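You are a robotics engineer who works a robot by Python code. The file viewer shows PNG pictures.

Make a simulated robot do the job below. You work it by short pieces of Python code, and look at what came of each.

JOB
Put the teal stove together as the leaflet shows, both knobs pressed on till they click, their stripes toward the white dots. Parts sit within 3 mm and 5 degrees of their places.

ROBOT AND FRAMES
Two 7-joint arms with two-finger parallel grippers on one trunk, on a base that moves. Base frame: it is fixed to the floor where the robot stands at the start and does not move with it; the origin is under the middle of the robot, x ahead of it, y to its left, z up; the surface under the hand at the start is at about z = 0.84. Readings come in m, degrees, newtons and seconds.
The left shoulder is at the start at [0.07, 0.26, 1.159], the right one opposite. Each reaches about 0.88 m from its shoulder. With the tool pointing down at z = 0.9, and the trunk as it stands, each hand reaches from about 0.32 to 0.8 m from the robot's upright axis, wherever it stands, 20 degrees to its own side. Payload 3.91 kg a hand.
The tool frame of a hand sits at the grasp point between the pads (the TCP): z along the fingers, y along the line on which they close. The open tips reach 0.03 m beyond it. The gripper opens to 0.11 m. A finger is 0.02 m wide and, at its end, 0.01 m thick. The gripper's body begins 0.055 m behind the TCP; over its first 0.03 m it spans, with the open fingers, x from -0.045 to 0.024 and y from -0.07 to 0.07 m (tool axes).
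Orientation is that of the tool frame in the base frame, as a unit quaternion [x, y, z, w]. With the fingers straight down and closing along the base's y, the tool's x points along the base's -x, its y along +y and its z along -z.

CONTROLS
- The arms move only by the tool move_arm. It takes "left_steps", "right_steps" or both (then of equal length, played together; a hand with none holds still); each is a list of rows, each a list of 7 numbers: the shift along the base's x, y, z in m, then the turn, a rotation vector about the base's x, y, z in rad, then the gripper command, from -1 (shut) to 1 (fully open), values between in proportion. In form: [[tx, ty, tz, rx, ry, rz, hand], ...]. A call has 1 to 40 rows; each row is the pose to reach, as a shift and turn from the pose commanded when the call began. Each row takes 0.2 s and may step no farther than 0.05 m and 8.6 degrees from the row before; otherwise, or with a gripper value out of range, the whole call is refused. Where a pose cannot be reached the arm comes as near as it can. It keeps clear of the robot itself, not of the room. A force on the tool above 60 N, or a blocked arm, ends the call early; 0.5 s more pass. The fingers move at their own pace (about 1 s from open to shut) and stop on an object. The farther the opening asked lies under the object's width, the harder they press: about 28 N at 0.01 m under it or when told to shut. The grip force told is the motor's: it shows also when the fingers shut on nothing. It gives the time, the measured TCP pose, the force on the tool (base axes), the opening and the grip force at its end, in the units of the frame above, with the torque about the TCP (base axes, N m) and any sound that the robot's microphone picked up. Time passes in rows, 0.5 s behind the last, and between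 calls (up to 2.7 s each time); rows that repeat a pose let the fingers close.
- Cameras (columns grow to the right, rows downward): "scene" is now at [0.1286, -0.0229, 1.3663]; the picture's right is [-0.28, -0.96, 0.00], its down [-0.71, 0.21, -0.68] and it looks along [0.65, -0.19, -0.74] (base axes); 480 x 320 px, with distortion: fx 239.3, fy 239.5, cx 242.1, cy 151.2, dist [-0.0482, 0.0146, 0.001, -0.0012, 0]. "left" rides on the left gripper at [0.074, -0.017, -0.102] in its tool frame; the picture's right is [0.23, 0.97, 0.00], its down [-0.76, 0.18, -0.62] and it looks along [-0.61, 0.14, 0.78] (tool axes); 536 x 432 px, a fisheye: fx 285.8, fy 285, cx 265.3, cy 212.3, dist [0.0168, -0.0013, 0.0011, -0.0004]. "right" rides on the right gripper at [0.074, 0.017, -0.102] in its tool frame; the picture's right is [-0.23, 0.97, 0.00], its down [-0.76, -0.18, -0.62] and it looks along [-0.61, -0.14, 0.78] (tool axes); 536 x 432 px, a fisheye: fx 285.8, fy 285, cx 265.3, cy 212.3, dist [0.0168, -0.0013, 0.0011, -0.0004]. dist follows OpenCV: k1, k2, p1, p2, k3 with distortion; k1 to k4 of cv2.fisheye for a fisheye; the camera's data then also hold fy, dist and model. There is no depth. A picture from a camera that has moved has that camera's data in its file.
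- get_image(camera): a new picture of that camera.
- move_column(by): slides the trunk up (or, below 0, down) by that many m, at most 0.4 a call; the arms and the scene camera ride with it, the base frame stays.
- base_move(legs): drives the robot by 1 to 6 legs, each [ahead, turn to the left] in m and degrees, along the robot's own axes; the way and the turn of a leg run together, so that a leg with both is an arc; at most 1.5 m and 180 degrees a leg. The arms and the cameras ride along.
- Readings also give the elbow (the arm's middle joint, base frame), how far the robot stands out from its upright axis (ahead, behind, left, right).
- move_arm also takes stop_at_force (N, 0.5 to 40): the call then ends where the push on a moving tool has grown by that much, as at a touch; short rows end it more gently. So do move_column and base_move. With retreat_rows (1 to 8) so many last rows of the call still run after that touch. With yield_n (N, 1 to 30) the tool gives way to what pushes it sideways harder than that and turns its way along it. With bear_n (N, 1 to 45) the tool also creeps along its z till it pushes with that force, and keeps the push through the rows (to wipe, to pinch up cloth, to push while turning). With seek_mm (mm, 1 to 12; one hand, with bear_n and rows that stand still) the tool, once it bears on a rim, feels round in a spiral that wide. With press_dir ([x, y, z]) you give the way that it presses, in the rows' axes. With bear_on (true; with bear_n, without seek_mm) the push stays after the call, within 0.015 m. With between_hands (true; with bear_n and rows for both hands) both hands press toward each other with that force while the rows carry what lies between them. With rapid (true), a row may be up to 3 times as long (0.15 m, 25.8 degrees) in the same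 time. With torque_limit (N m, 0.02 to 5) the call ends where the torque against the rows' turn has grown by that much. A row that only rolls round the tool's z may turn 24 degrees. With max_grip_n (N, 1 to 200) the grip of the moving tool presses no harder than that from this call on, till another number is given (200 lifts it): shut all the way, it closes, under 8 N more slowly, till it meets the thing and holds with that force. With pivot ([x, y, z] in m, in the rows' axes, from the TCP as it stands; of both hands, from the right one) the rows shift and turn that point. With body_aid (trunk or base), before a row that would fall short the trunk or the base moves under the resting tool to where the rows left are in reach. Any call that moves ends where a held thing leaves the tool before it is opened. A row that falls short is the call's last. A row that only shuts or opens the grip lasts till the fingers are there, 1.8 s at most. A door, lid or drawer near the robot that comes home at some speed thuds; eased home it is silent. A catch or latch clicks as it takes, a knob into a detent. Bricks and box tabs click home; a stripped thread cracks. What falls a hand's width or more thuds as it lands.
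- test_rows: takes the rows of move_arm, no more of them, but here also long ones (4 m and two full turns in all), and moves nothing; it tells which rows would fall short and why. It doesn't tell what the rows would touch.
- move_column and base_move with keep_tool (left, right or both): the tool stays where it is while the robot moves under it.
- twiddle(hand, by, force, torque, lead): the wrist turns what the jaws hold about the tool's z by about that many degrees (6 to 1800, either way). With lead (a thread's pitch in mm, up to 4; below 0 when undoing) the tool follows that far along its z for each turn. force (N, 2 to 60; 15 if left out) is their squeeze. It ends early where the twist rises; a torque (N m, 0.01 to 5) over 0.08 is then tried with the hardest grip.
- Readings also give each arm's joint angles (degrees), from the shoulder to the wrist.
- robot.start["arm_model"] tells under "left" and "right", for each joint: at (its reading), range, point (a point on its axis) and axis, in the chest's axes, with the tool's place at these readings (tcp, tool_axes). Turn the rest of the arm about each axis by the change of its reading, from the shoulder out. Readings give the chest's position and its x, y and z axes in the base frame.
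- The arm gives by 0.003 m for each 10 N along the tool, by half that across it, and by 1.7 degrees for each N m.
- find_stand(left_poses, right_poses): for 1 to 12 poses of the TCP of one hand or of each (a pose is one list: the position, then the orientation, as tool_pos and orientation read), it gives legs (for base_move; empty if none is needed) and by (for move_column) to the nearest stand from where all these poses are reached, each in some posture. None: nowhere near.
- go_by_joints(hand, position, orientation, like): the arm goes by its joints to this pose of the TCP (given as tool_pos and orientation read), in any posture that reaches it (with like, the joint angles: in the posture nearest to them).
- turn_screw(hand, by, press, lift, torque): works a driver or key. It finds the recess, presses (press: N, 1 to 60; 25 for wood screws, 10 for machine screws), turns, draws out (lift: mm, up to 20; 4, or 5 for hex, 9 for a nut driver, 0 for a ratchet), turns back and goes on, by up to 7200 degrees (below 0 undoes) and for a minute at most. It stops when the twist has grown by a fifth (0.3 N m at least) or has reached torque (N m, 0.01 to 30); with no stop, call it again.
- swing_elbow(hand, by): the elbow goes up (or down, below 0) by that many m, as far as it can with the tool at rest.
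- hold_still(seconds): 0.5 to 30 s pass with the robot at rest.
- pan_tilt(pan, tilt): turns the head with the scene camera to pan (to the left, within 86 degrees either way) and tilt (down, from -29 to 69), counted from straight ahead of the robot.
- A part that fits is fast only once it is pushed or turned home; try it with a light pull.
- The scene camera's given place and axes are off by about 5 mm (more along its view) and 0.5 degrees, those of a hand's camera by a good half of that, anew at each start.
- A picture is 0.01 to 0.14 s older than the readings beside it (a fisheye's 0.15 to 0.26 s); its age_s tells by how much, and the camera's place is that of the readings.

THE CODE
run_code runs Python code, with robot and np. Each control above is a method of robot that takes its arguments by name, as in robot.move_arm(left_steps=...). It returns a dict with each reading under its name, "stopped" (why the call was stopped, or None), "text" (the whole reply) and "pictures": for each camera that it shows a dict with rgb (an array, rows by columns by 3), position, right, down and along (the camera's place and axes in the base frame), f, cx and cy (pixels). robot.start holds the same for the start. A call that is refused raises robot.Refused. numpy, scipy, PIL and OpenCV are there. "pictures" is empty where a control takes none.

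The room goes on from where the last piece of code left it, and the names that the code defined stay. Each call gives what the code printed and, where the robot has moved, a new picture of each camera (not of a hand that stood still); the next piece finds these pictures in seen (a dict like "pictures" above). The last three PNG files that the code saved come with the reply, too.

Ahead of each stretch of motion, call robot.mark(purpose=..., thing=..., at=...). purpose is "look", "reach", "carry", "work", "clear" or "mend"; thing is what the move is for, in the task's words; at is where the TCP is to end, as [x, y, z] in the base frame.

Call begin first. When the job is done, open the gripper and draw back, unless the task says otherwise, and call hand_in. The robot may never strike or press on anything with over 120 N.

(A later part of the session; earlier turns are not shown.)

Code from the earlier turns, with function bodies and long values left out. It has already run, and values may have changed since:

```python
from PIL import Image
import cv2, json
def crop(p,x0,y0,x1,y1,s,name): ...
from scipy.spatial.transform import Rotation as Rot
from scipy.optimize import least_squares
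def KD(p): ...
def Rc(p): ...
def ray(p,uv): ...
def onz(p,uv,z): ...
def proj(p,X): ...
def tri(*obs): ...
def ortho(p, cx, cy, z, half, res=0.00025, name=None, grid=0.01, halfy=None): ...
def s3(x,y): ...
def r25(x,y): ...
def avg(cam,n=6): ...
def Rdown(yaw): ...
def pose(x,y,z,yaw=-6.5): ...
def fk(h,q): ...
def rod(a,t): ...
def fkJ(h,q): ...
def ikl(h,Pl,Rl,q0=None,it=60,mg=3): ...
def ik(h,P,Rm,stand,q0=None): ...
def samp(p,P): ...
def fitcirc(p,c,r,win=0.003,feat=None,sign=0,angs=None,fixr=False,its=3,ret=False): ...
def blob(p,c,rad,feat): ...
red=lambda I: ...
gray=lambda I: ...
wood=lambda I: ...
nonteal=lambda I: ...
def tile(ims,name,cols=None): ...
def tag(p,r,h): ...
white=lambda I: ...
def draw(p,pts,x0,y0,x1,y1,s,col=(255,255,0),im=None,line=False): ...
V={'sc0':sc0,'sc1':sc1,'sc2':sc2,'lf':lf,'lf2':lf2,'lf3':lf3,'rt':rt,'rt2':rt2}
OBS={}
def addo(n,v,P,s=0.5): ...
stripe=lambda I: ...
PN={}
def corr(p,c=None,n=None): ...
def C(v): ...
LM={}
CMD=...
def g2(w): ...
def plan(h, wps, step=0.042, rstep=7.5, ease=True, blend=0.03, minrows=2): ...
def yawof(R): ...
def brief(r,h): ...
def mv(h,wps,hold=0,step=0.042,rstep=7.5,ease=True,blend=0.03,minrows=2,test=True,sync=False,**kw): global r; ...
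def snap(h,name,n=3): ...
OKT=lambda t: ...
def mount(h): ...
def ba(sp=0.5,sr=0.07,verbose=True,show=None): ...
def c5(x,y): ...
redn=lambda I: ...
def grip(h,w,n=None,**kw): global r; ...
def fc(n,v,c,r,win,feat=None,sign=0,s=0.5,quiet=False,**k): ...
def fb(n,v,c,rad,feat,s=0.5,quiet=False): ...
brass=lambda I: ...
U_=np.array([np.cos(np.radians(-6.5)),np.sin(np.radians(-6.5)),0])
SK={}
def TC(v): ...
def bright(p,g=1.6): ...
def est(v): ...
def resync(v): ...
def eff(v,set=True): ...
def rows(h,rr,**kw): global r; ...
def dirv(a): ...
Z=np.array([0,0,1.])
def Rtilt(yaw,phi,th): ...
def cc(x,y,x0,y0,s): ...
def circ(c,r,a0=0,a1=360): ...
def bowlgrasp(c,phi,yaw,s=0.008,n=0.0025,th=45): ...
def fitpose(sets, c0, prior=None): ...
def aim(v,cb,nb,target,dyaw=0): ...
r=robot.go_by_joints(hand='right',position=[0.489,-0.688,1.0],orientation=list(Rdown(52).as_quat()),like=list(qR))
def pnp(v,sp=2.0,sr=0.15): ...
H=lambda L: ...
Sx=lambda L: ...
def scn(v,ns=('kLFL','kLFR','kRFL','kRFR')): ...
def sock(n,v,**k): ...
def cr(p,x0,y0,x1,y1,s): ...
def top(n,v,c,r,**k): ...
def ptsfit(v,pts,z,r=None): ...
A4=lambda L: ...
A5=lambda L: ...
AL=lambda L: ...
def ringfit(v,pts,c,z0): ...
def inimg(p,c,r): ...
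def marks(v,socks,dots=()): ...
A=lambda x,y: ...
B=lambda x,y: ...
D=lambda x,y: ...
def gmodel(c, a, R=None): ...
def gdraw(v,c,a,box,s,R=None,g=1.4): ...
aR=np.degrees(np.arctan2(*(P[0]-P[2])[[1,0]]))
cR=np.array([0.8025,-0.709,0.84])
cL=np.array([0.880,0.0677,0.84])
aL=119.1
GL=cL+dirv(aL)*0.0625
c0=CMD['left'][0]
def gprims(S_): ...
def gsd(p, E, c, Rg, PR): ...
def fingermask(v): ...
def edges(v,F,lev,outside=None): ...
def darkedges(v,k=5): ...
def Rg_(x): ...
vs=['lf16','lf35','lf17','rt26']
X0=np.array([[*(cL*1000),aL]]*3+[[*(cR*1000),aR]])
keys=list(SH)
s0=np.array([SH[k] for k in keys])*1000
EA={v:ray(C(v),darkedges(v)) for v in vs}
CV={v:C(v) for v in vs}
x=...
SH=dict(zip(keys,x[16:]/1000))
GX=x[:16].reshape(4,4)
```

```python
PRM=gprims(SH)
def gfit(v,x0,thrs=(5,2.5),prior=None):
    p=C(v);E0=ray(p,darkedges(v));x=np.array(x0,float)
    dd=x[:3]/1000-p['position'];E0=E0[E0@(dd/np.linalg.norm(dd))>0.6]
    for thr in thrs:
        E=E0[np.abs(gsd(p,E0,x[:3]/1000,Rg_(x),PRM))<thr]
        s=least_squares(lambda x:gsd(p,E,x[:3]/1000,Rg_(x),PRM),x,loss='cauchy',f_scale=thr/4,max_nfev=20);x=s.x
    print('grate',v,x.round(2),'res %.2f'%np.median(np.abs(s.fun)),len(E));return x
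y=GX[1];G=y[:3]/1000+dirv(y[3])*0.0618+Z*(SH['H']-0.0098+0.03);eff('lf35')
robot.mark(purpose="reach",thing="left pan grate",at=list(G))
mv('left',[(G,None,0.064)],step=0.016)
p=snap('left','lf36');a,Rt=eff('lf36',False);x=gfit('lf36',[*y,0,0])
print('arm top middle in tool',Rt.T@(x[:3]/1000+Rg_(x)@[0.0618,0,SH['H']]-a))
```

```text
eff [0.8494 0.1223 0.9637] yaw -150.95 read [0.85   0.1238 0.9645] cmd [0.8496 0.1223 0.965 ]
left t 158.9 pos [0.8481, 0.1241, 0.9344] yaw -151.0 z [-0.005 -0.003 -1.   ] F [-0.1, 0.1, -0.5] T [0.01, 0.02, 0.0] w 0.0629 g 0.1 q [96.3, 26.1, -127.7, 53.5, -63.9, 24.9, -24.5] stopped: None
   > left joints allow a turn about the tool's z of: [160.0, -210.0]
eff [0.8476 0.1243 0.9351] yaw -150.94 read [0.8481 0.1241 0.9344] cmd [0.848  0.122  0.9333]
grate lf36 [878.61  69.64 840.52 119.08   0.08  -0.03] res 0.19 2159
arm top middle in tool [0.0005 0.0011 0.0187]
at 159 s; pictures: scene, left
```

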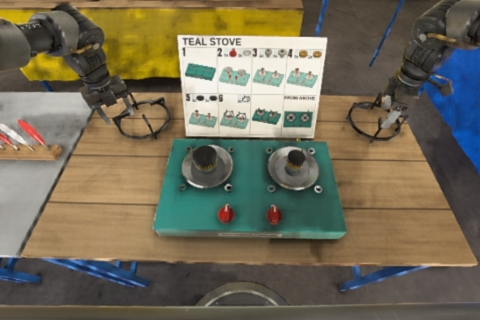

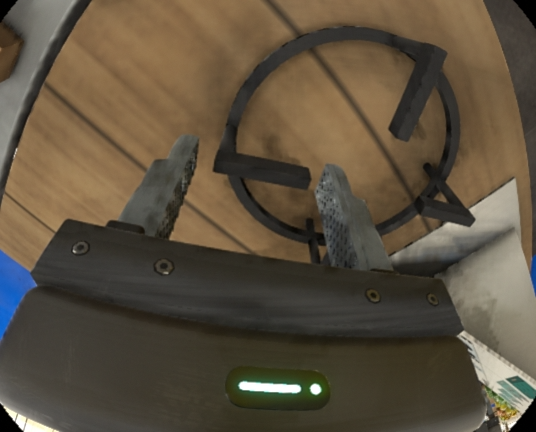

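```python
grip('left',0.0)
assert 0.044<r['left_gripper_width']<0.052
KL=np.array([0.6315,-0.1502,0.910]);TL=KL+dirv(128.5)*0.0618+Z*0.0945
robot.mark(purpose="carry",thing="left pan grate",at=list(TL))
c0=CMD['left'][0]
mv('left',[(c0+[-0.008,0.002,0.04],)],step=0.016)
p=snap('left','lf37');a1,Rt=eff('lf37',False);x1=x.copy();x1[:3]+=(a1-a)*1000;x1=gfit('lf37',x1,(10,5,2.5))
print('arm top middle in tool',Rt.T@(x1[:3]/1000+Rg_(x1)@[0.0618,0,SH['H']]-a1))
```

```text
left t 159.9 pos [0.8486, 0.1237, 0.9344] yaw -150.9 z [-0.003 -0.003 -1.   ] F [-1.2, 1.3, 0.5] T [-0.23, -0.1, -0.05] w 0.0498 g 27.7 q [96.2, 26.0, -127.8, 53.1, -63.9, 25.2, -24.7] stopped: None
   > left_mean force: [-0.14, 0.4, 0.52]
   > right_mean force: [0.01, -0.13, 0.04]
   > left joints allow a turn about the tool's z of: [160.0, -210.0]
left t 161.4 pos [0.8401, 0.1247, 0.9741] yaw -151.0 z [-0.003  0.003 -1.   ] F [0.0, 0.2, -3.9] T [0.25, 0.12, -0.01] w 0.0498 g 27.6 q [101.1, 28.2, -126.4, 58.9, -67.8, 24.1, -23.6] stopped: None
   > left joints allow a turn about the tool's z of: [160.0, -200.0]
eff [0.8409 0.1249 0.9742] yaw -150.98 read [0.8401 0.1247 0.9741] cmd [0.84   0.124  0.9733]
grate lf37 [870.99  71.74 879.4  119.03   0.38   0.06] res 0.16 2056
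arm top middle in tool [ 0.0004 -0.0002  0.0187]
at 161 s; pictures: scene, left
```

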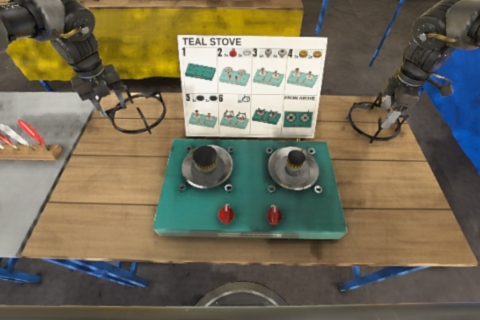

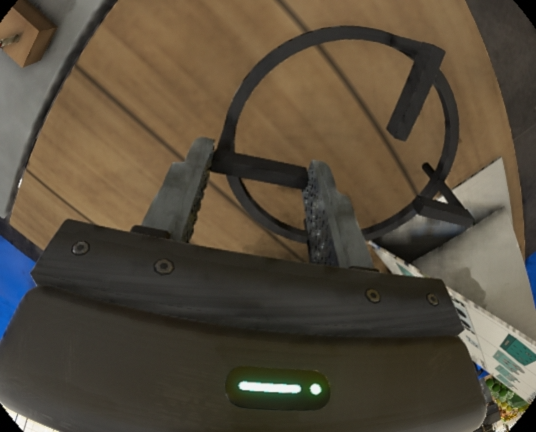

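```python
def inhand(v,x):
    a,Rt=eff(v,False);return Rt.T@(x[:3]/1000-a),Rt.T@Rg_(x)
def gpred(v,ih):
    a,Rt=eff(v,False);c=a+Rt@ih[0];R=Rt@ih[1];yaw=np.degrees(np.arctan2(R[1,0],R[0,0]));w=(Rot.from_matrix(R)*Rot.from_euler('z',-yaw,degrees=True)).as_rotvec(degrees=True);return np.r_[c*1000,yaw,w[:2]]
ih=inhand('lf37',x1);eff('lf37')
mv('left',[([0.72,0.12,1.085],),(TL+[0,0,0.082],Rdown(218.5)),(TL+[0,0,0.016],)],step=0.028,blend=0.02)
p=snap('left','lf38');s=snap('scene','sc25')
im=draw(bright(C('lf38'),1.3),[LM[k] for k in SK]+[LM['dotL'],LM['dotR']],150,0,536,290,3.5);Image.fromarray(im).save('a.png')
crop(s,160,100,260,210,8,'b.png')
```

```text
eff [0.8409 0.1249 0.9742] yaw -150.98 read [0.8401 0.1247 0.9741] cmd [0.84   0.124  0.9733]
eff [0.8409 0.1249 0.9742] yaw -150.98 read [0.8401 0.1247 0.9741] cmd [0.84   0.124  0.9733]
left t 165.5 pos [0.5916, -0.1016, 1.0219] yaw -141.4 z [-0.002 -0.001 -1.   ] F [0.0, -0.5, -4.3] T [0.25, 0.18, 0.02] w 0.0498 g 28.0 q [110.4, 19.2, -111.5, 125.4, -67.2, 7.5, 57.8] stopped: None
   > left joints allow a turn about the tool's z of: [230.0, -110.0]
at 166 s; pictures: scene, left, a.png, b.png
```

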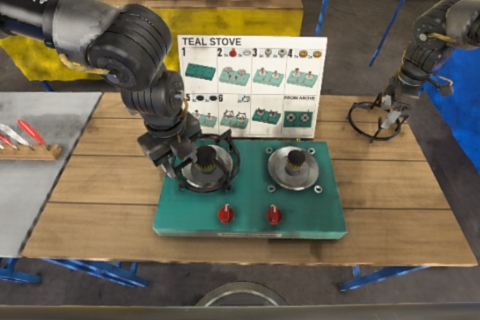

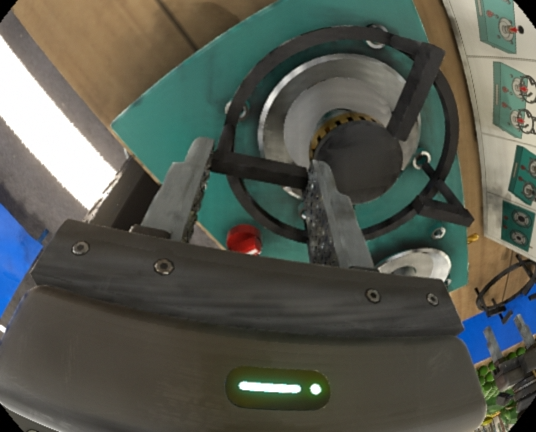

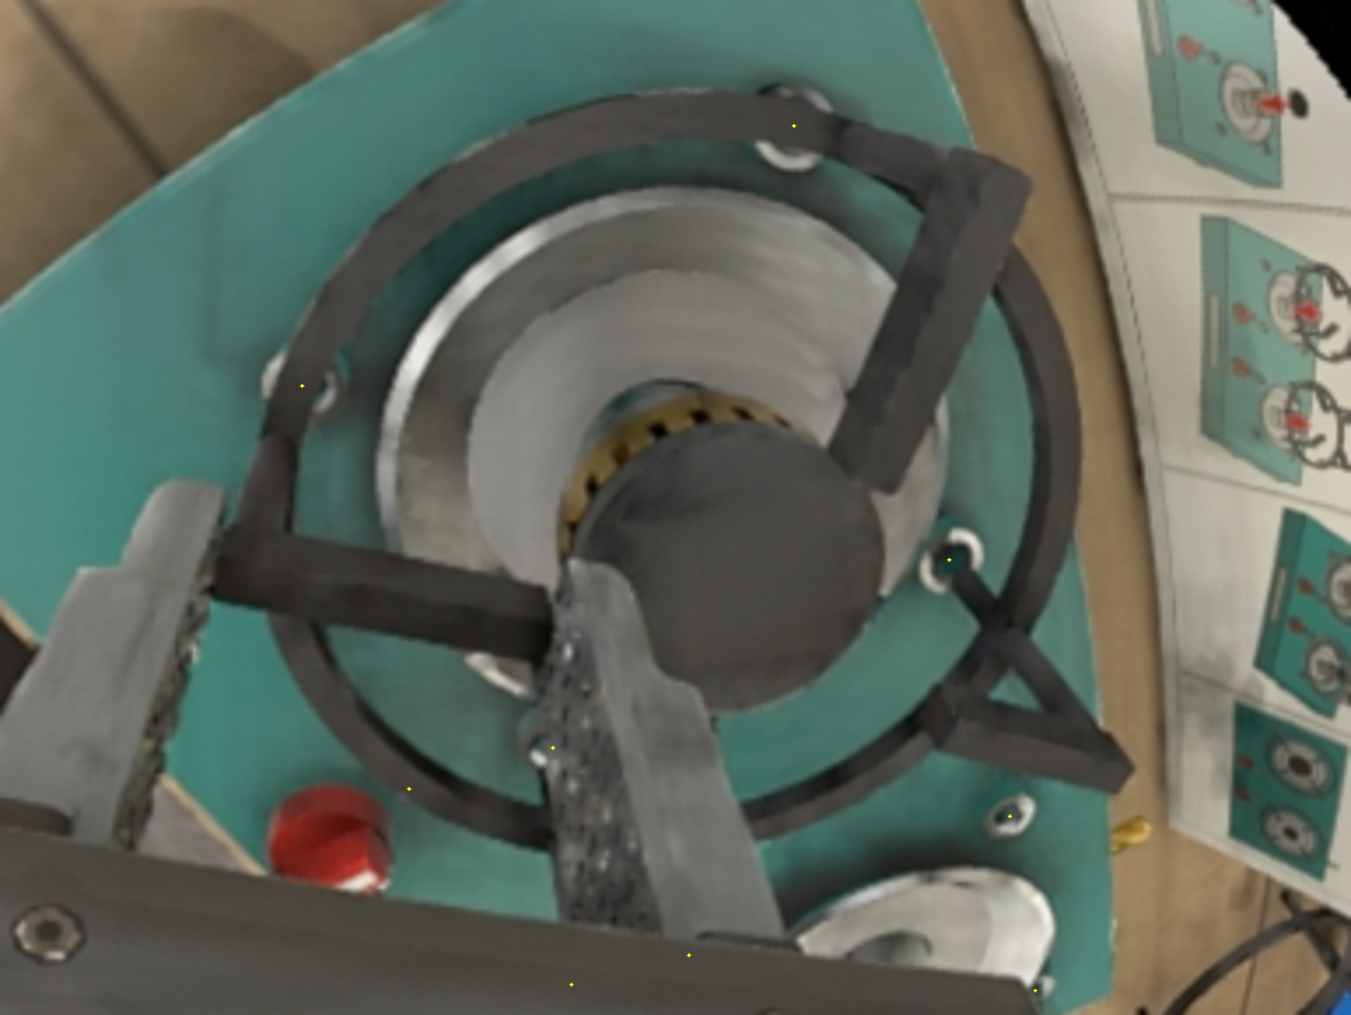

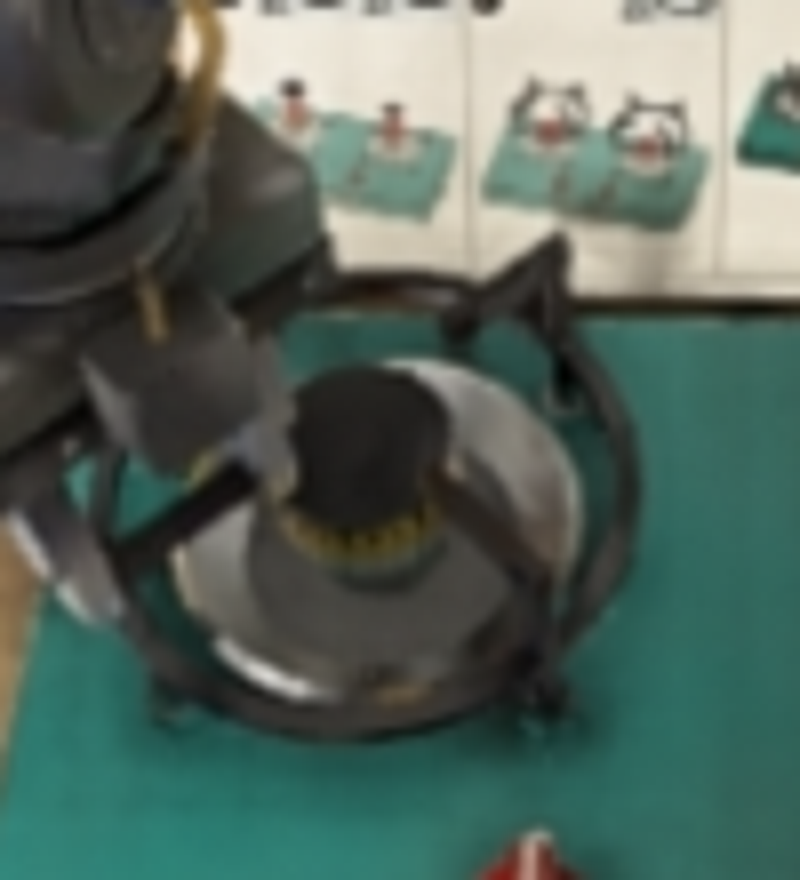

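```python
for n,uv in (('kLBL',(793,129)),('kLFL',(301,385)),('kLBR',(952,560)),('kRBL',(1012,817))): OBS[(n,'lf38')]=(cc(*uv,150,0,3.5),0.5)
pnp('lf38',2,0.2)
x2=gfit('lf38',gpred('lf38',ih),(3,2))
def feet(x,b):
    F=[x[:3]/1000+Rg_(x)@(dirv(90*k)*SH['R']) for k in range(4)]
    for k in ('FL','FR','BL','BR'):
        d=min((f-LM['k'+b+k] for f in F),key=np.linalg.norm);print(k,(d*1000).round(1))
feet(x2,'L');print(gpred('lf38',ih))
def sockview(v,ns,name):
    ims=[]
    for n in ns:
        im=ortho(bright(C(v),1.3),*LM[n],0.015,0.0001,grid=0);cv2.circle(im,(150,150),95,(255,255,0),1,cv2.LINE_AA);ims.append(im)
    tile(ims,name)
sockview('lf38',['kLBL','kLFL','kLBR','kRBL'],'a.png')
```

```text
pnp lf38 [ 0.24 -0.21 -0.22  0.1   0.03 -0.08] {'kLBL': 0.9, 'kLFL': 0.5, 'kLBR': 0.5, 'kRBL': 0.3}
eff [ 0.5915 -0.1023  1.0208] yaw -141.49 read [ 0.5916 -0.1016  1.0219] cmd [ 0.593  -0.1018  1.0205]
grate lf38 [ 630.36 -149.84  926.15  128.52    0.31   -0.1 ] res 0.19 1907
FL [-1.2  0.3  8.6]
FR [-1.1  0.6  7.9]
BL [-1.3  0.7  8.7]
BR [-0.9 -0.1  8.1]
eff [ 0.5915 -0.1023  1.0208] yaw -141.49 read [ 0.5916 -0.1016  1.0219] cmd [ 0.593  -0.1018  1.0205]
[ 630.3643 -149.8233  926.2314  128.5166    0.2798   -0.1229]
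at 166 s; pictures: a.png
```

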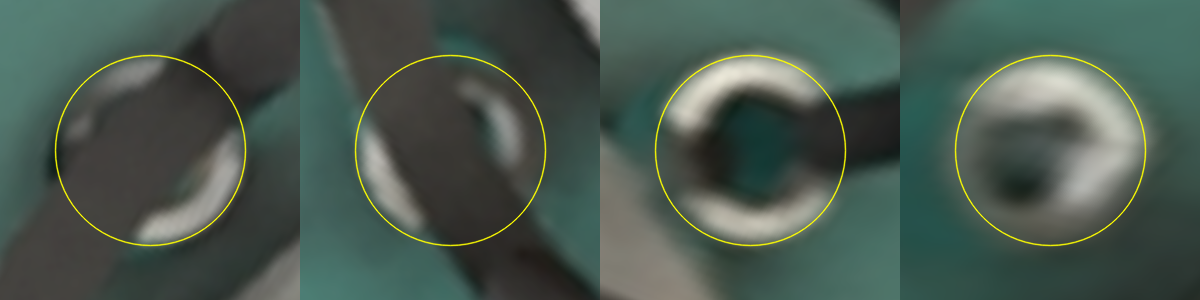

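```python
a,Rt=eff('lf38')
mv('left',[(a+[0.0011,-0.0004,-0.004],),(a+[0.0011,-0.0004,-0.0185],)],step=0.004,blend=0.001,ease=False,stop_at_force=5)
p=snap('left','lf39');PN['lf39']=PN['lf38'].copy();s=snap('scene','sc26')
x3=gfit('lf39',gpred('lf39',ih),(4,2));feet(x3,'L')
im=draw(bright(C('lf39'),1.3),[LM[k] for k in SK]+[LM['dotL'],LM['dotR']],150,0,536,290,3.5);Image.fromarray(im).save('a.png')
```

```text
eff [ 0.5915 -0.1023  1.0208] yaw -141.49 read [ 0.5916 -0.1016  1.0219] cmd [ 0.593  -0.1018  1.0205]
left t 167.2 pos [0.5937, -0.1015, 1.0048] yaw -141.5 z [-0.001 -0.003 -1.   ] F [0.3, -0.1, -5.4] T [0.23, 0.21, -0.02] w 0.0498 g 27.8 q [108.3, 18.9, -112.3, 124.5, -67.0, 5.4, 56.9] stopped: stopped in row 5 (left hand): the force on the tool changed by as much as was asked; the commanded pose now lies on the row's line, as far along as the tool got
   > left joints allow a turn about the tool's z of: [230.0, -110.0]
   > stopped in row 5 (left hand): the force on the tool changed by as much as was asked; the commanded pose now lies on the row's line, as far along as the tool got
eff [ 0.5944 -0.1018  1.0026] yaw -141.54 read [ 0.5937 -0.1015  1.0048] cmd [ 0.5937 -0.1015  1.0048]
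grate lf39 [ 633.   -149.48  907.89  128.47    0.22    0.07] res 0.19 1912
FL [ 1.5  0.7 -9.6]
FR [  1.5   1.  -10. ]
BL [ 1.4  1.  -9.8]
BR [  1.7   0.2 -10.3]
at 167 s; pictures: scene, left, a.png
```

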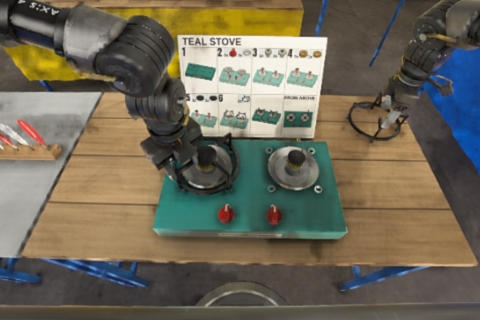

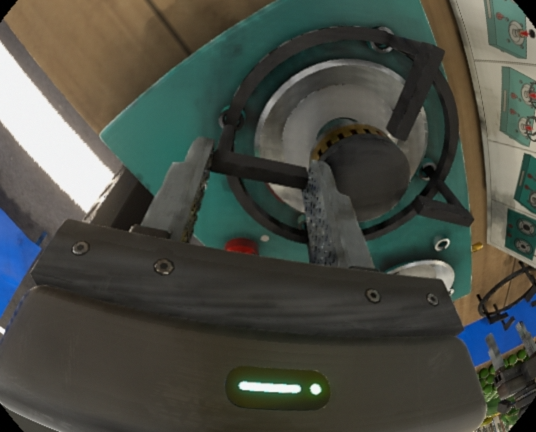

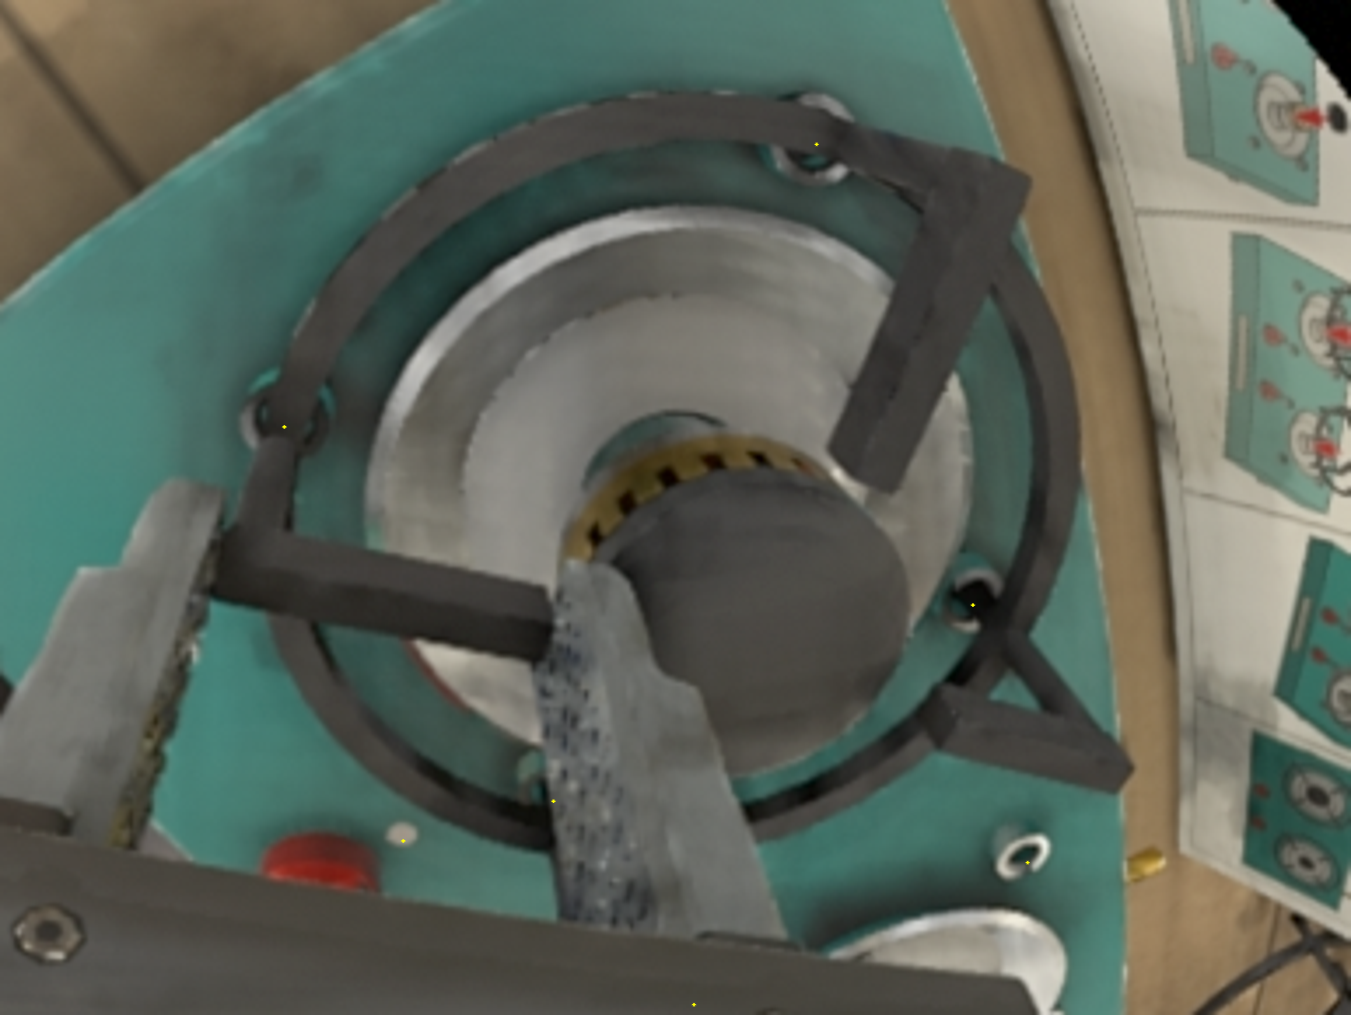

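```python
c0=CMD['left'][0]
robot.mark(purpose="clear",thing="left pan grate",at=[0.6,0.13,1.07])
grip('left',0.059)
mv('left',[(c0+[0,0,0.05],),([0.6,0.13,1.07],Rdown(245),0.1)],blend=0.02)
p=snap('left','lf40');s=snap('scene','sc27')
y=GX[3];G=y[:3]/1000+dirv(y[3])*0.0618+Z*(SH['H']-0.0105+0.03);eff('rt26')
robot.mark(purpose="reach",thing="right pan grate",at=list(G))
mv('right',[(G,Rdown(y[3]-90.2),0.064)],step=0.016)
p=snap('right','rt27');a,Rt=eff('rt27',False);x=gfit('rt27',[*y,0,0],(7,4,2.5))
print('arm top middle in tool',Rt.T@(x[:3]/1000+Rg_(x)@[0.0618,0,SH['H']]-a))
crop(s,160,110,345,210,6,'b.png')
```

```text
left t 167.9 pos [0.5934, -0.1017, 1.0057] yaw -141.4 z [ 0.001 -0.002 -1.   ] F [-0.2, 0.0, 0.5] T [0.03, -0.01, 0.01] w 0.0589 g 0.1 q [108.2, 18.8, -112.3, 124.4, -67.1, 5.3, 57.0] stopped: None
   > left_mean force: [-0.14, 0.3, -1.41]
   > right_mean force: [-0.13, 0.07, -0.1]
   > left joints allow a turn about the tool's z of: [230.0, -110.0]
left t 170.2 pos [0.5984, 0.1301, 1.0704] yaw -115.0 z [ 0.  0. -1.] F [-0.7, 0.3, 0.4] T [-0.02, 0.01, -0.02] w 0.0987 g 0.2 q [126.5, 55.9, -122.5, 130.1, -76.2, 14.1, 50.6] stopped: None
   > left joints allow a turn about the tool's z of: [220.0, -120.0]
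eff [ 0.745  -0.6834  0.969 ] yaw 66.65 read [ 0.7442 -0.6842  0.9696] cmd [ 0.7453 -0.6839  0.97  ]
right t 171.3 pos [0.7452, -0.6848, 0.9357] yaw 65.8 z [ 0.003 -0.001 -1.   ] F [0.0, 0.6, 1.1] T [0.0, 0.0, 0.06] w 0.0653 g 0.1 q [97.8, 34.7, -126.4, 61.6, -63.9, 20.3, 48.7] stopped: None
   > right joints allow a turn about the tool's z of: [130.0, -230.0]
eff [ 0.7463 -0.685   0.9345] yaw 65.81 read [ 0.7452 -0.6848  0.9357] cmd [ 0.7459 -0.6848  0.9348]
grate rt27 [ 803.04 -710.57  837.09  155.49    0.11   -0.14] res 0.18 2168
arm top middle in tool [ 0.     -0.0002  0.0217]
at 171 s; pictures: scene, right, left, b.png
```

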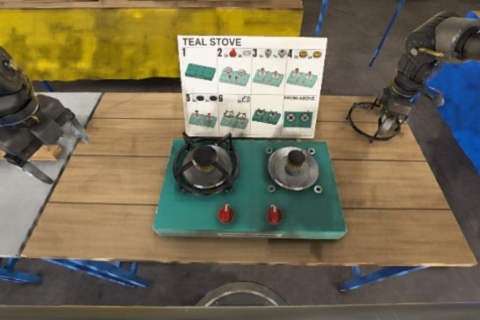

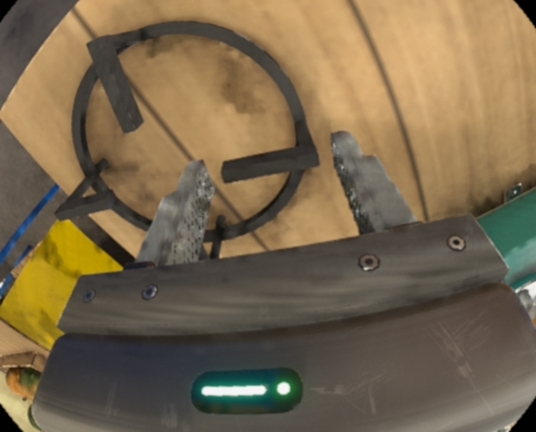

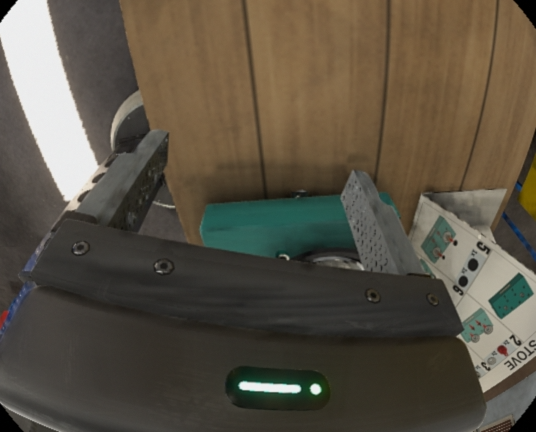

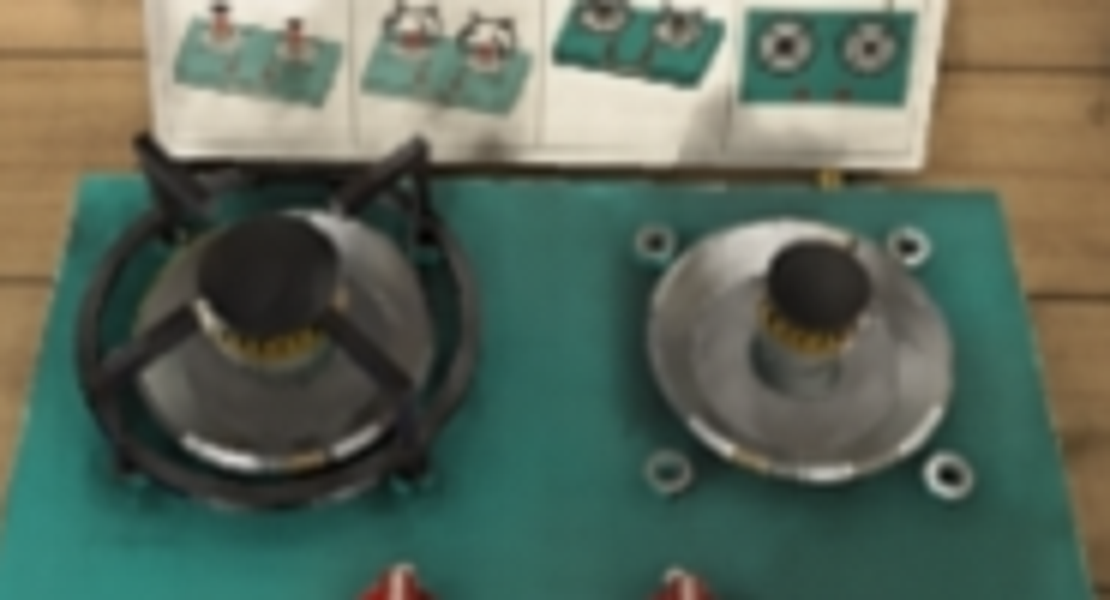

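```python
g=g2(0.064)
r=robot.move_arm(right_steps=[[0,0,-0.003,0,0,0,g],[0,0,-0.003,0,0,0,-1]]);brief(r,'right');CMD['right'][2]=0.0;CMD['right'][0]=np.array(r['right_tool_pos'])
assert 0.044<r['right_gripper_width']<0.052
KR=np.array([0.6066,-0.3722,0.910]);TR=KR+dirv(218.55)*0.0618+Z*0.0945
robot.mark(purpose="carry",thing="right pan grate",at=list(TR))
c0=CMD['right'][0]
mv('right',[(c0+[-0.008,0.0,0.04],)],step=0.016)
p=snap('right','rt28');a1,Rt=eff('rt28',False);x1=x.copy();x1[:3]+=(a1-a)*1000+[0,0,3];x1=gfit('rt28',x1,(10,5,2.5))
print('arm top middle in tool',Rt.T@(x1[:3]/1000+Rg_(x1)@[0.0618,0,SH['H']]-a1))
```

```text
right t 172.5 pos [0.7443, -0.685, 0.9327] yaw 65.8 z [ 0.003 -0.001 -1.   ] F [-1.0, -0.1, -0.2] T [-0.19, -0.3, -0.08] w 0.0496 g 27.9 q [97.4, 34.6, -126.3, 61.5, -63.7, 20.1, 48.8] stopped: None
   > right joints allow a turn about the tool's z of: [130.0, -230.0]
right t 173.8 pos [0.7369, -0.6844, 0.9711] yaw 65.8 z [-0.005  0.004 -1.   ] F [0.1, -0.9, -3.9] T [0.14, 0.27, -0.01] w 0.0496 g 28.0 q [102.2, 36.5, -125.2, 65.8, -68.2, 20.3, 49.1] stopped: None
   > right joints allow a turn about the tool's z of: [130.0, -230.0]
eff [ 0.7384 -0.6833  0.9717] yaw 65.78 read [ 0.7369 -0.6844  0.9711] cmd [ 0.7363 -0.685   0.9727]
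grate rt28 [ 794.   -709.21  878.66  155.47    0.43    0.48] res 0.21 2054
arm top middle in tool [ 0.0008 -0.0004  0.0166]
at 174 s; pictures: scene, right
```

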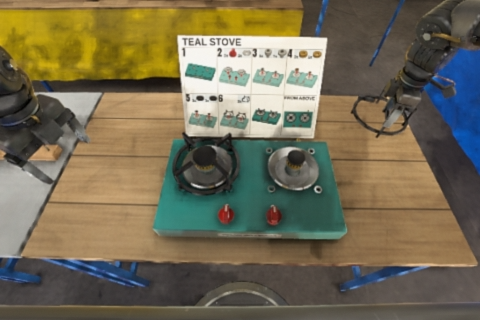

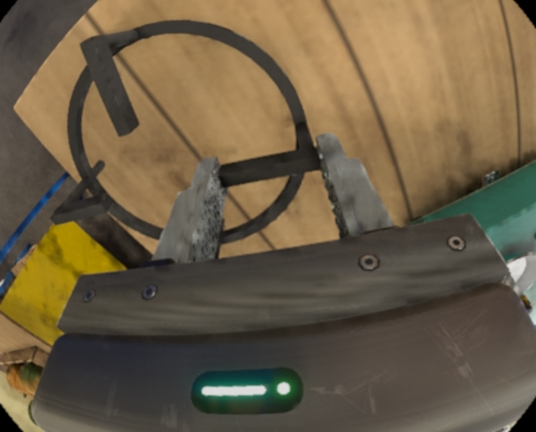

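```python
ih=inhand('rt28',x1);a1,Rt=eff('rt28')
Rgoal=Rot.from_euler('z',218.55,degrees=True).as_matrix()@ih[1].T;TR=KR-Rgoal@ih[0];dR=Rot.from_matrix(Rgoal@Rt.T);RC=dR*CMD['right'][1];print(TR,yawof(RC),RC.as_matrix()[:,2])
mv('right',[([0.595,-0.62,1.082],Rdown(95)),(TR+[0,0,0.082],RC),(TR+[0,0,0.015],)],step=0.028,rstep=5,blend=0.02)
p=snap('right','rt29');s=snap('scene','sc28')
im=draw(bright(C('rt29'),1.2),[LM[k] for k in SK]+[LM['dotL'],LM['dotR']],0,0,386,290,3.5);Image.fromarray(im).save('a.png')
sockview('rt29',['kRBR','kRFR','kRBL','kRFL'],'b.png')
```

```text
eff [ 0.7384 -0.6833  0.9717] yaw 65.78 read [ 0.7369 -0.6844  0.9711] cmd [ 0.7363 -0.685   0.9727]
eff [ 0.7384 -0.6833  0.9717] yaw 65.78 read [ 0.7369 -0.6844  0.9711] cmd [ 0.7363 -0.685   0.9727]
[ 0.5574 -0.4104  1.0024] 128.3756806653256 [ 0.0105  0.0041 -0.9999]
right t 178.1 pos [0.5579, -0.4114, 1.0176] yaw 128.4 z [ 0.011 -0.001 -1.   ] F [-0.1, 0.7, -5.5] T [-0.15, 0.26, -0.02] w 0.0496 g 28.1 q [112.3, 24.5, -115.2, 129.8, -65.4, 5.3, 58.4] stopped: None
   > right joints allow a turn about the tool's z of: [110.0, -230.0]
at 178 s; pictures: scene, right, a.png, b.png
```

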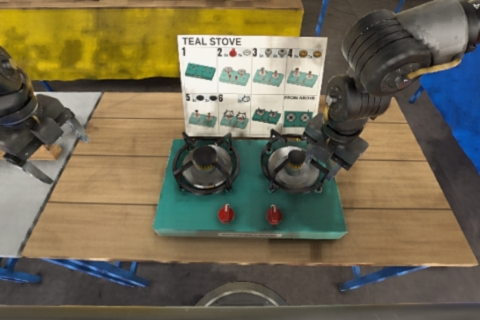

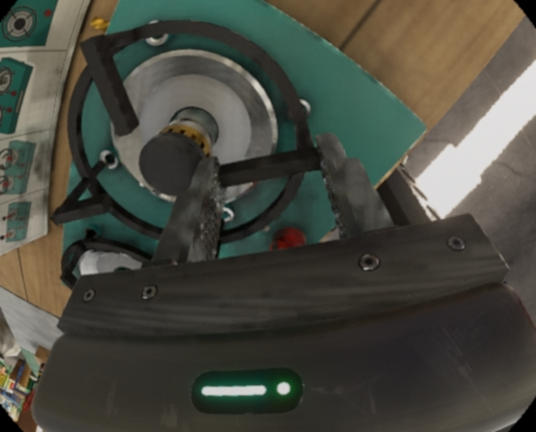

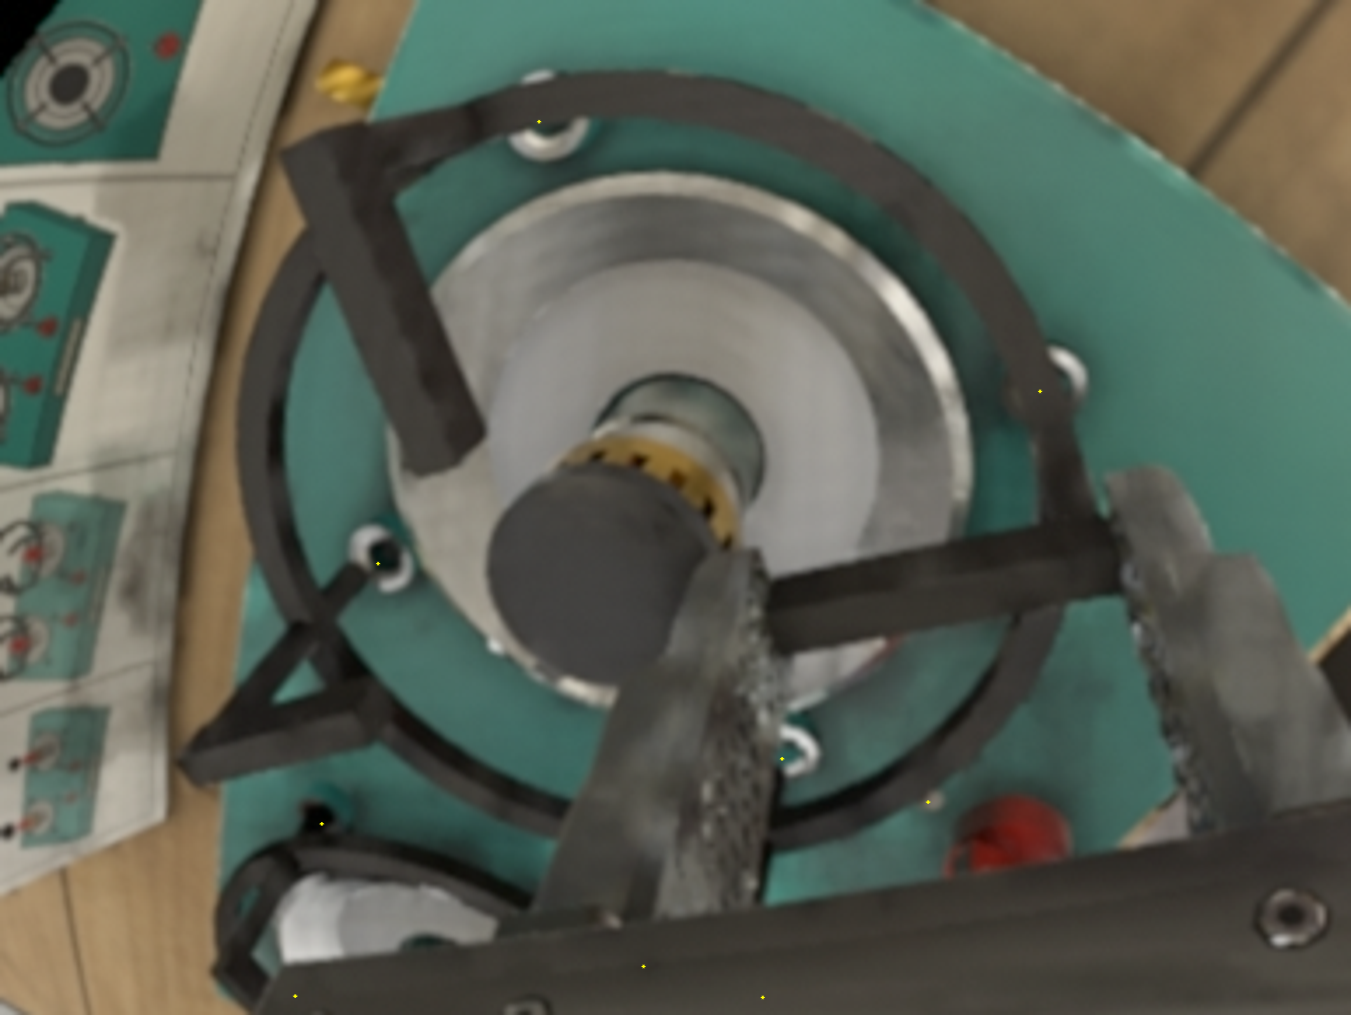

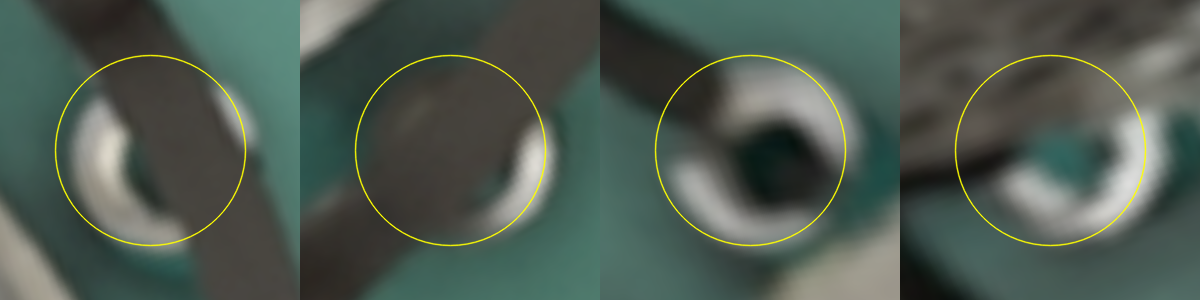

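```python
p=C('rt29')
for n,d in (('kRBR',(-0.7,-1.6)),('kRFR',(0.7,-1.1)),('kRBL',(-0.7,-1.5)),('kRFL',(0.3,-2.4))): OBS[(n,'rt29')]=(proj(p,LM[n]+np.r_[d,0]/1000),0.5)
pnp('rt29',2,0.25)
x2=gfit('rt29',gpred('rt29',ih),(3,2));feet(x2,'R')
sockview('rt29',['kRBR','kRFR','kRBL','kRFL'],'b.png')
```

```text
pnp rt29 [ 0.14  0.93  1.66 -0.01  0.04  0.01] {'kRBR': 0.5, 'kRFR': 0.5, 'kRBL': 0.6, 'kRFL': 0.1}
eff [ 0.5578 -0.4107  1.0191] yaw 128.49 read [ 0.5579 -0.4114  1.0176] cmd [ 0.5574 -0.4104  1.0174]
grate rt29 [ 608.08 -372.92  927.14 -141.79   -0.07   -0.53] res 0.22 1823
FL [ 2.1 -0.5  8.7]
FR [ 1.3 -0.2  8.8]
BL [ 1.6 -1.1  9.9]
BR [ 1.  -1.3  9.9]
at 178 s; pictures: b.png
```

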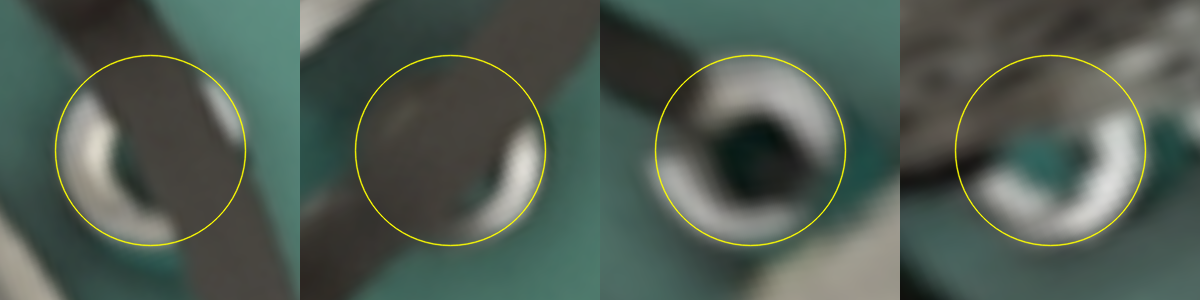

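```python
ih=inhand('rt29',x2);a,Rt=eff('rt29')
Rgoal=Rot.from_euler('z',218.55,degrees=True).as_matrix()@ih[1].T;TR=KR-Rgoal@ih[0];RC=Rot.from_matrix(Rgoal@Rt.T)*CMD['right'][1];print(TR,TR-a)
mv('right',[(TR+[0,0,0.0125],RC),(TR-[0,0,0.003],)],step=0.004,blend=0.001,ease=False,stop_at_force=6)
p=snap('right','rt30');PN['rt30']=PN['rt29'].copy();s=snap('scene','sc29')
x3=gfit('rt30',gpred('rt30',ih),(4,2));feet(x3,'R')
im=draw(bright(C('rt30'),1.3),[LM[k] for k in SK]+[LM['dotL'],LM['dotR']],0,0,386,290,3.5);Image.fromarray(im).save('a.png')
```

```text
eff [ 0.5578 -0.4107  1.0191] yaw 128.49 read [ 0.5579 -0.4114  1.0176] cmd [ 0.5574 -0.4104  1.0174]
eff [ 0.5578 -0.4107  1.0191] yaw 128.49 read [ 0.5579 -0.4114  1.0176] cmd [ 0.5574 -0.4104  1.0174]
[ 0.5574 -0.4104  1.0024] [-0.0004  0.0003 -0.0167]
right t 179.8 pos [0.5554, -0.4136, 1.0029] yaw 128.9 z [ 0.006  0.008 -1.   ] F [1.3, 0.0, -4.3] T [-0.21, 0.16, -0.07] w 0.0496 g 27.6 q [110.0, 24.7, -115.8, 129.5, -65.2, 3.1, 57.4] stopped: stopped in row 5 (right hand): the force on the tool changed by as much as was asked; the commanded pose now lies on the row's line, as far along as the tool got
   > right joints allow a turn about the tool's z of: [110.0, -230.0]
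   > stopped in row 5 (right hand): the force on the tool changed by as much as was asked; the commanded pose now lies on the row's line, as far along as the tool got
eff [ 0.5569 -0.4112  1.0035] yaw 128.98 read [ 0.5554 -0.4136  1.0029] cmd [ 0.5554 -0.4136  1.0029]
grate rt30 [ 606.3  -372.67  911.46 -141.3     0.19   -0.14] res 0.27 1762
FL [-0.3 -0.7 -6.3]
FR [-0.  -0.5 -6.6]
BL [-0.6 -0.3 -6. ]
BR [-0.2 -0.6 -6.5]
at 180 s; pictures: scene, right, a.png
```

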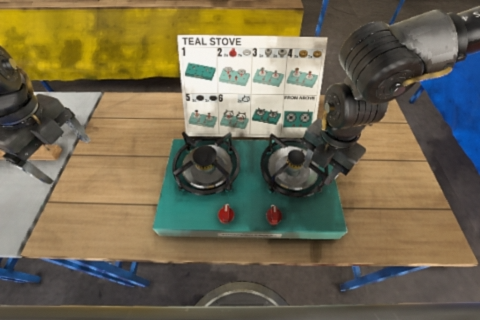

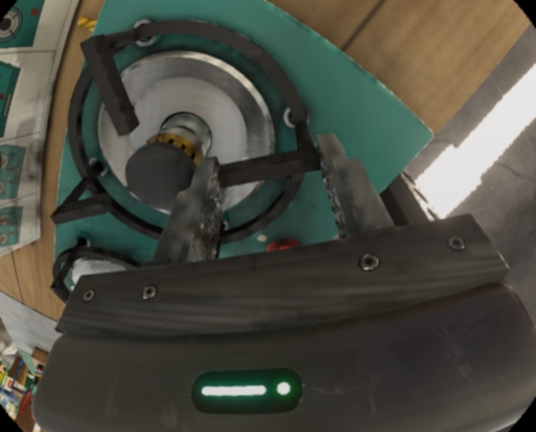

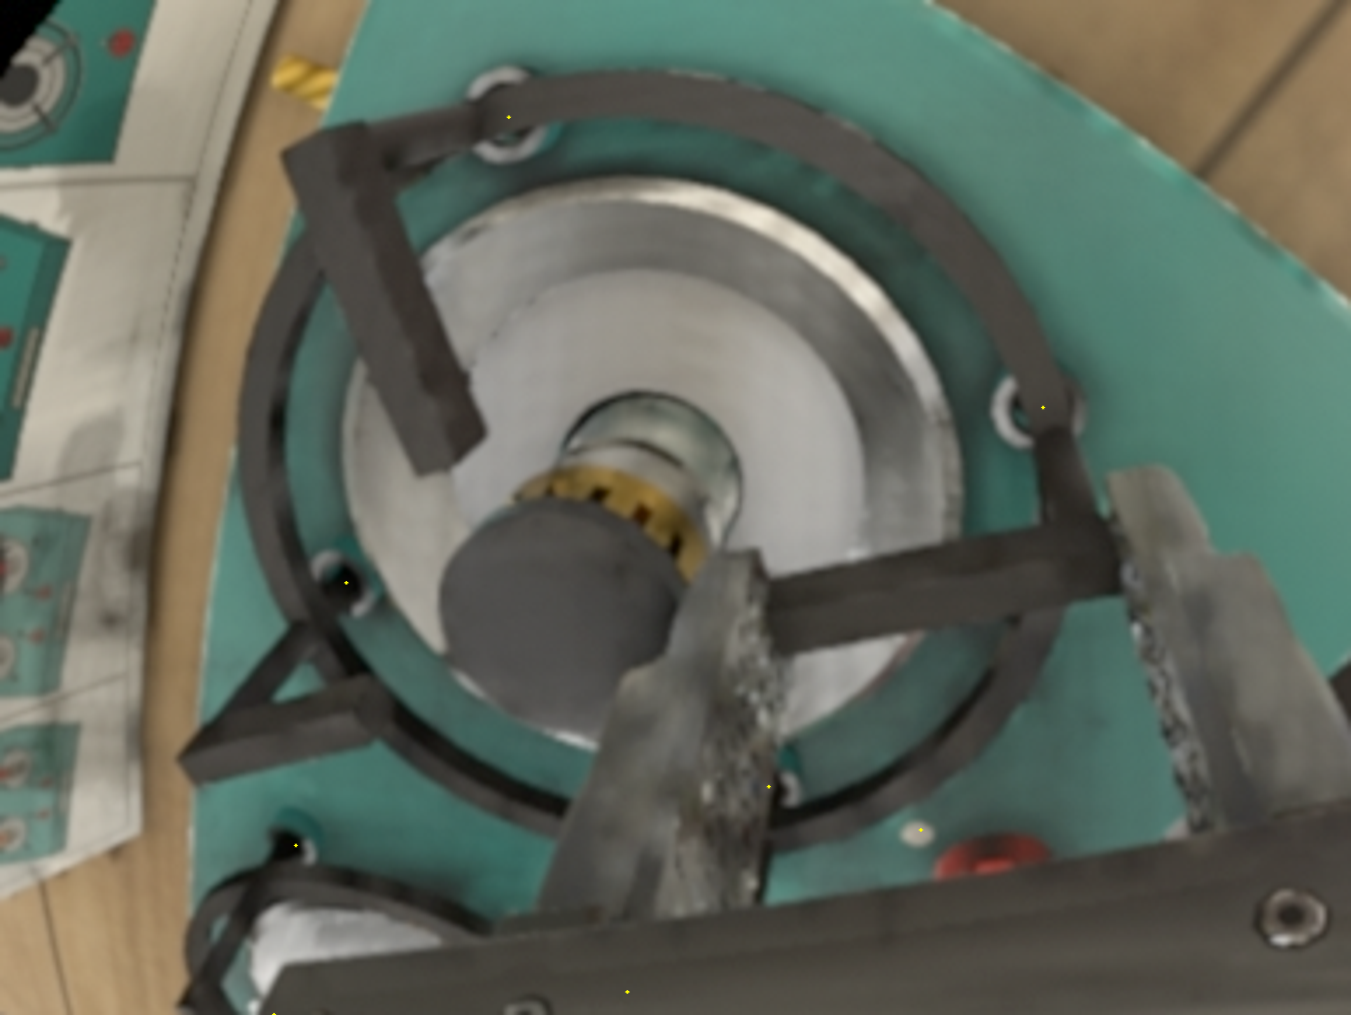

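```python
c0=CMD['right'][0]
robot.mark(purpose="clear",thing="right pan grate",at=[0.55,-0.64,1.08])
grip('right',0.0565)
p=snap('right','rt31');PN['rt31']=PN['rt30'].copy()
mv('right',[(c0+[0,0,0.05],),([0.55,-0.64,1.08],Rdown(105),0.1)],blend=0.02)
p=snap('right','rt32');s=snap('scene','sc30',8)
p=C('rt31');fb('dotR','rt31',LM['dotR'],0.008,lambda I:I[...,2]+I[...,0],0.4)
sockview('rt31',['kRBR','kRFR','kRBL','kRFL'],'c.png')
x4=gfit('rt31',x3,(4,2));feet(x4,'R')
# ideal places drawn over the head picture
for n in ('dotL','dotR'): fb(n,'sc30',LM[n],0.007,lambda I:I[...,2]+I[...,1],0.4)
PN['sc30']=PN['sc12'].copy();p=bright(C('sc30'),1.4);box=(160,120,345,235);im=None
for K in (KL,KR):
    for l in gmodel(K,38.55)+[circ(K+Z*0.0615,0.030 if K is KL else 0.022),circ(K+Z*0.0155,0.0666)]: im=draw(p,l,*box,7,im=im,line=True)
for n in ('spL','spR'): im=draw(p,[LM[n]+Z*0.028+U_*t for t in (-0.017,0.017)],*box,7,col=(0,255,255),im=im,line=True)
Image.fromarray(im).save('a.png');crop(p,*box,7,'b.png')
```

```text
right t 180.5 pos [0.5557, -0.4133, 1.0029] yaw 128.8 z [-0.002  0.005 -1.   ] F [-0.1, 0.1, 0.5] T [-0.02, -0.01, -0.01] w 0.0567 g 0.2 q [109.9, 24.7, -115.8, 128.9, -65.2, 3.7, 57.0] stopped: None
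   > left_mean force: [0.09, 0.36, -0.17]
   > right_mean force: [0.36, 0.04, -0.9]
   > right joints allow a turn about the tool's z of: [110.0, -230.0]
right t 182.9 pos [0.5482, -0.6389, 1.0766] yaw 105.1 z [ 0.001  0.004 -1.   ] F [0.1, 0.0, 0.0] T [0.01, 0.0, -0.02] w 0.0987 g 0.2 q [130.2, 57.5, -128.1, 122.7, -76.3, 15.6, 39.7] stopped: None
   > right joints allow a turn about the tool's z of: [130.0, -210.0]
dotR rt31 [ 0.5102 -0.301   0.91  ]
grate rt31 [ 605.71 -372.69  912.09 -141.41    0.03    0.12] res 0.23 1765
FL [-0.7 -0.6 -5.6]
FR [-0.7 -0.4 -5.5]
BL [-1.1 -0.4 -5.8]
BR [-0.9 -0.7 -5.9]
dotL sc30 [ 0.5221 -0.1937  0.91  ]
dotR sc30 [ 0.5098 -0.3063  0.91  ]
at 183 s; pictures: scene, right, c.png, a.png, b.png
```

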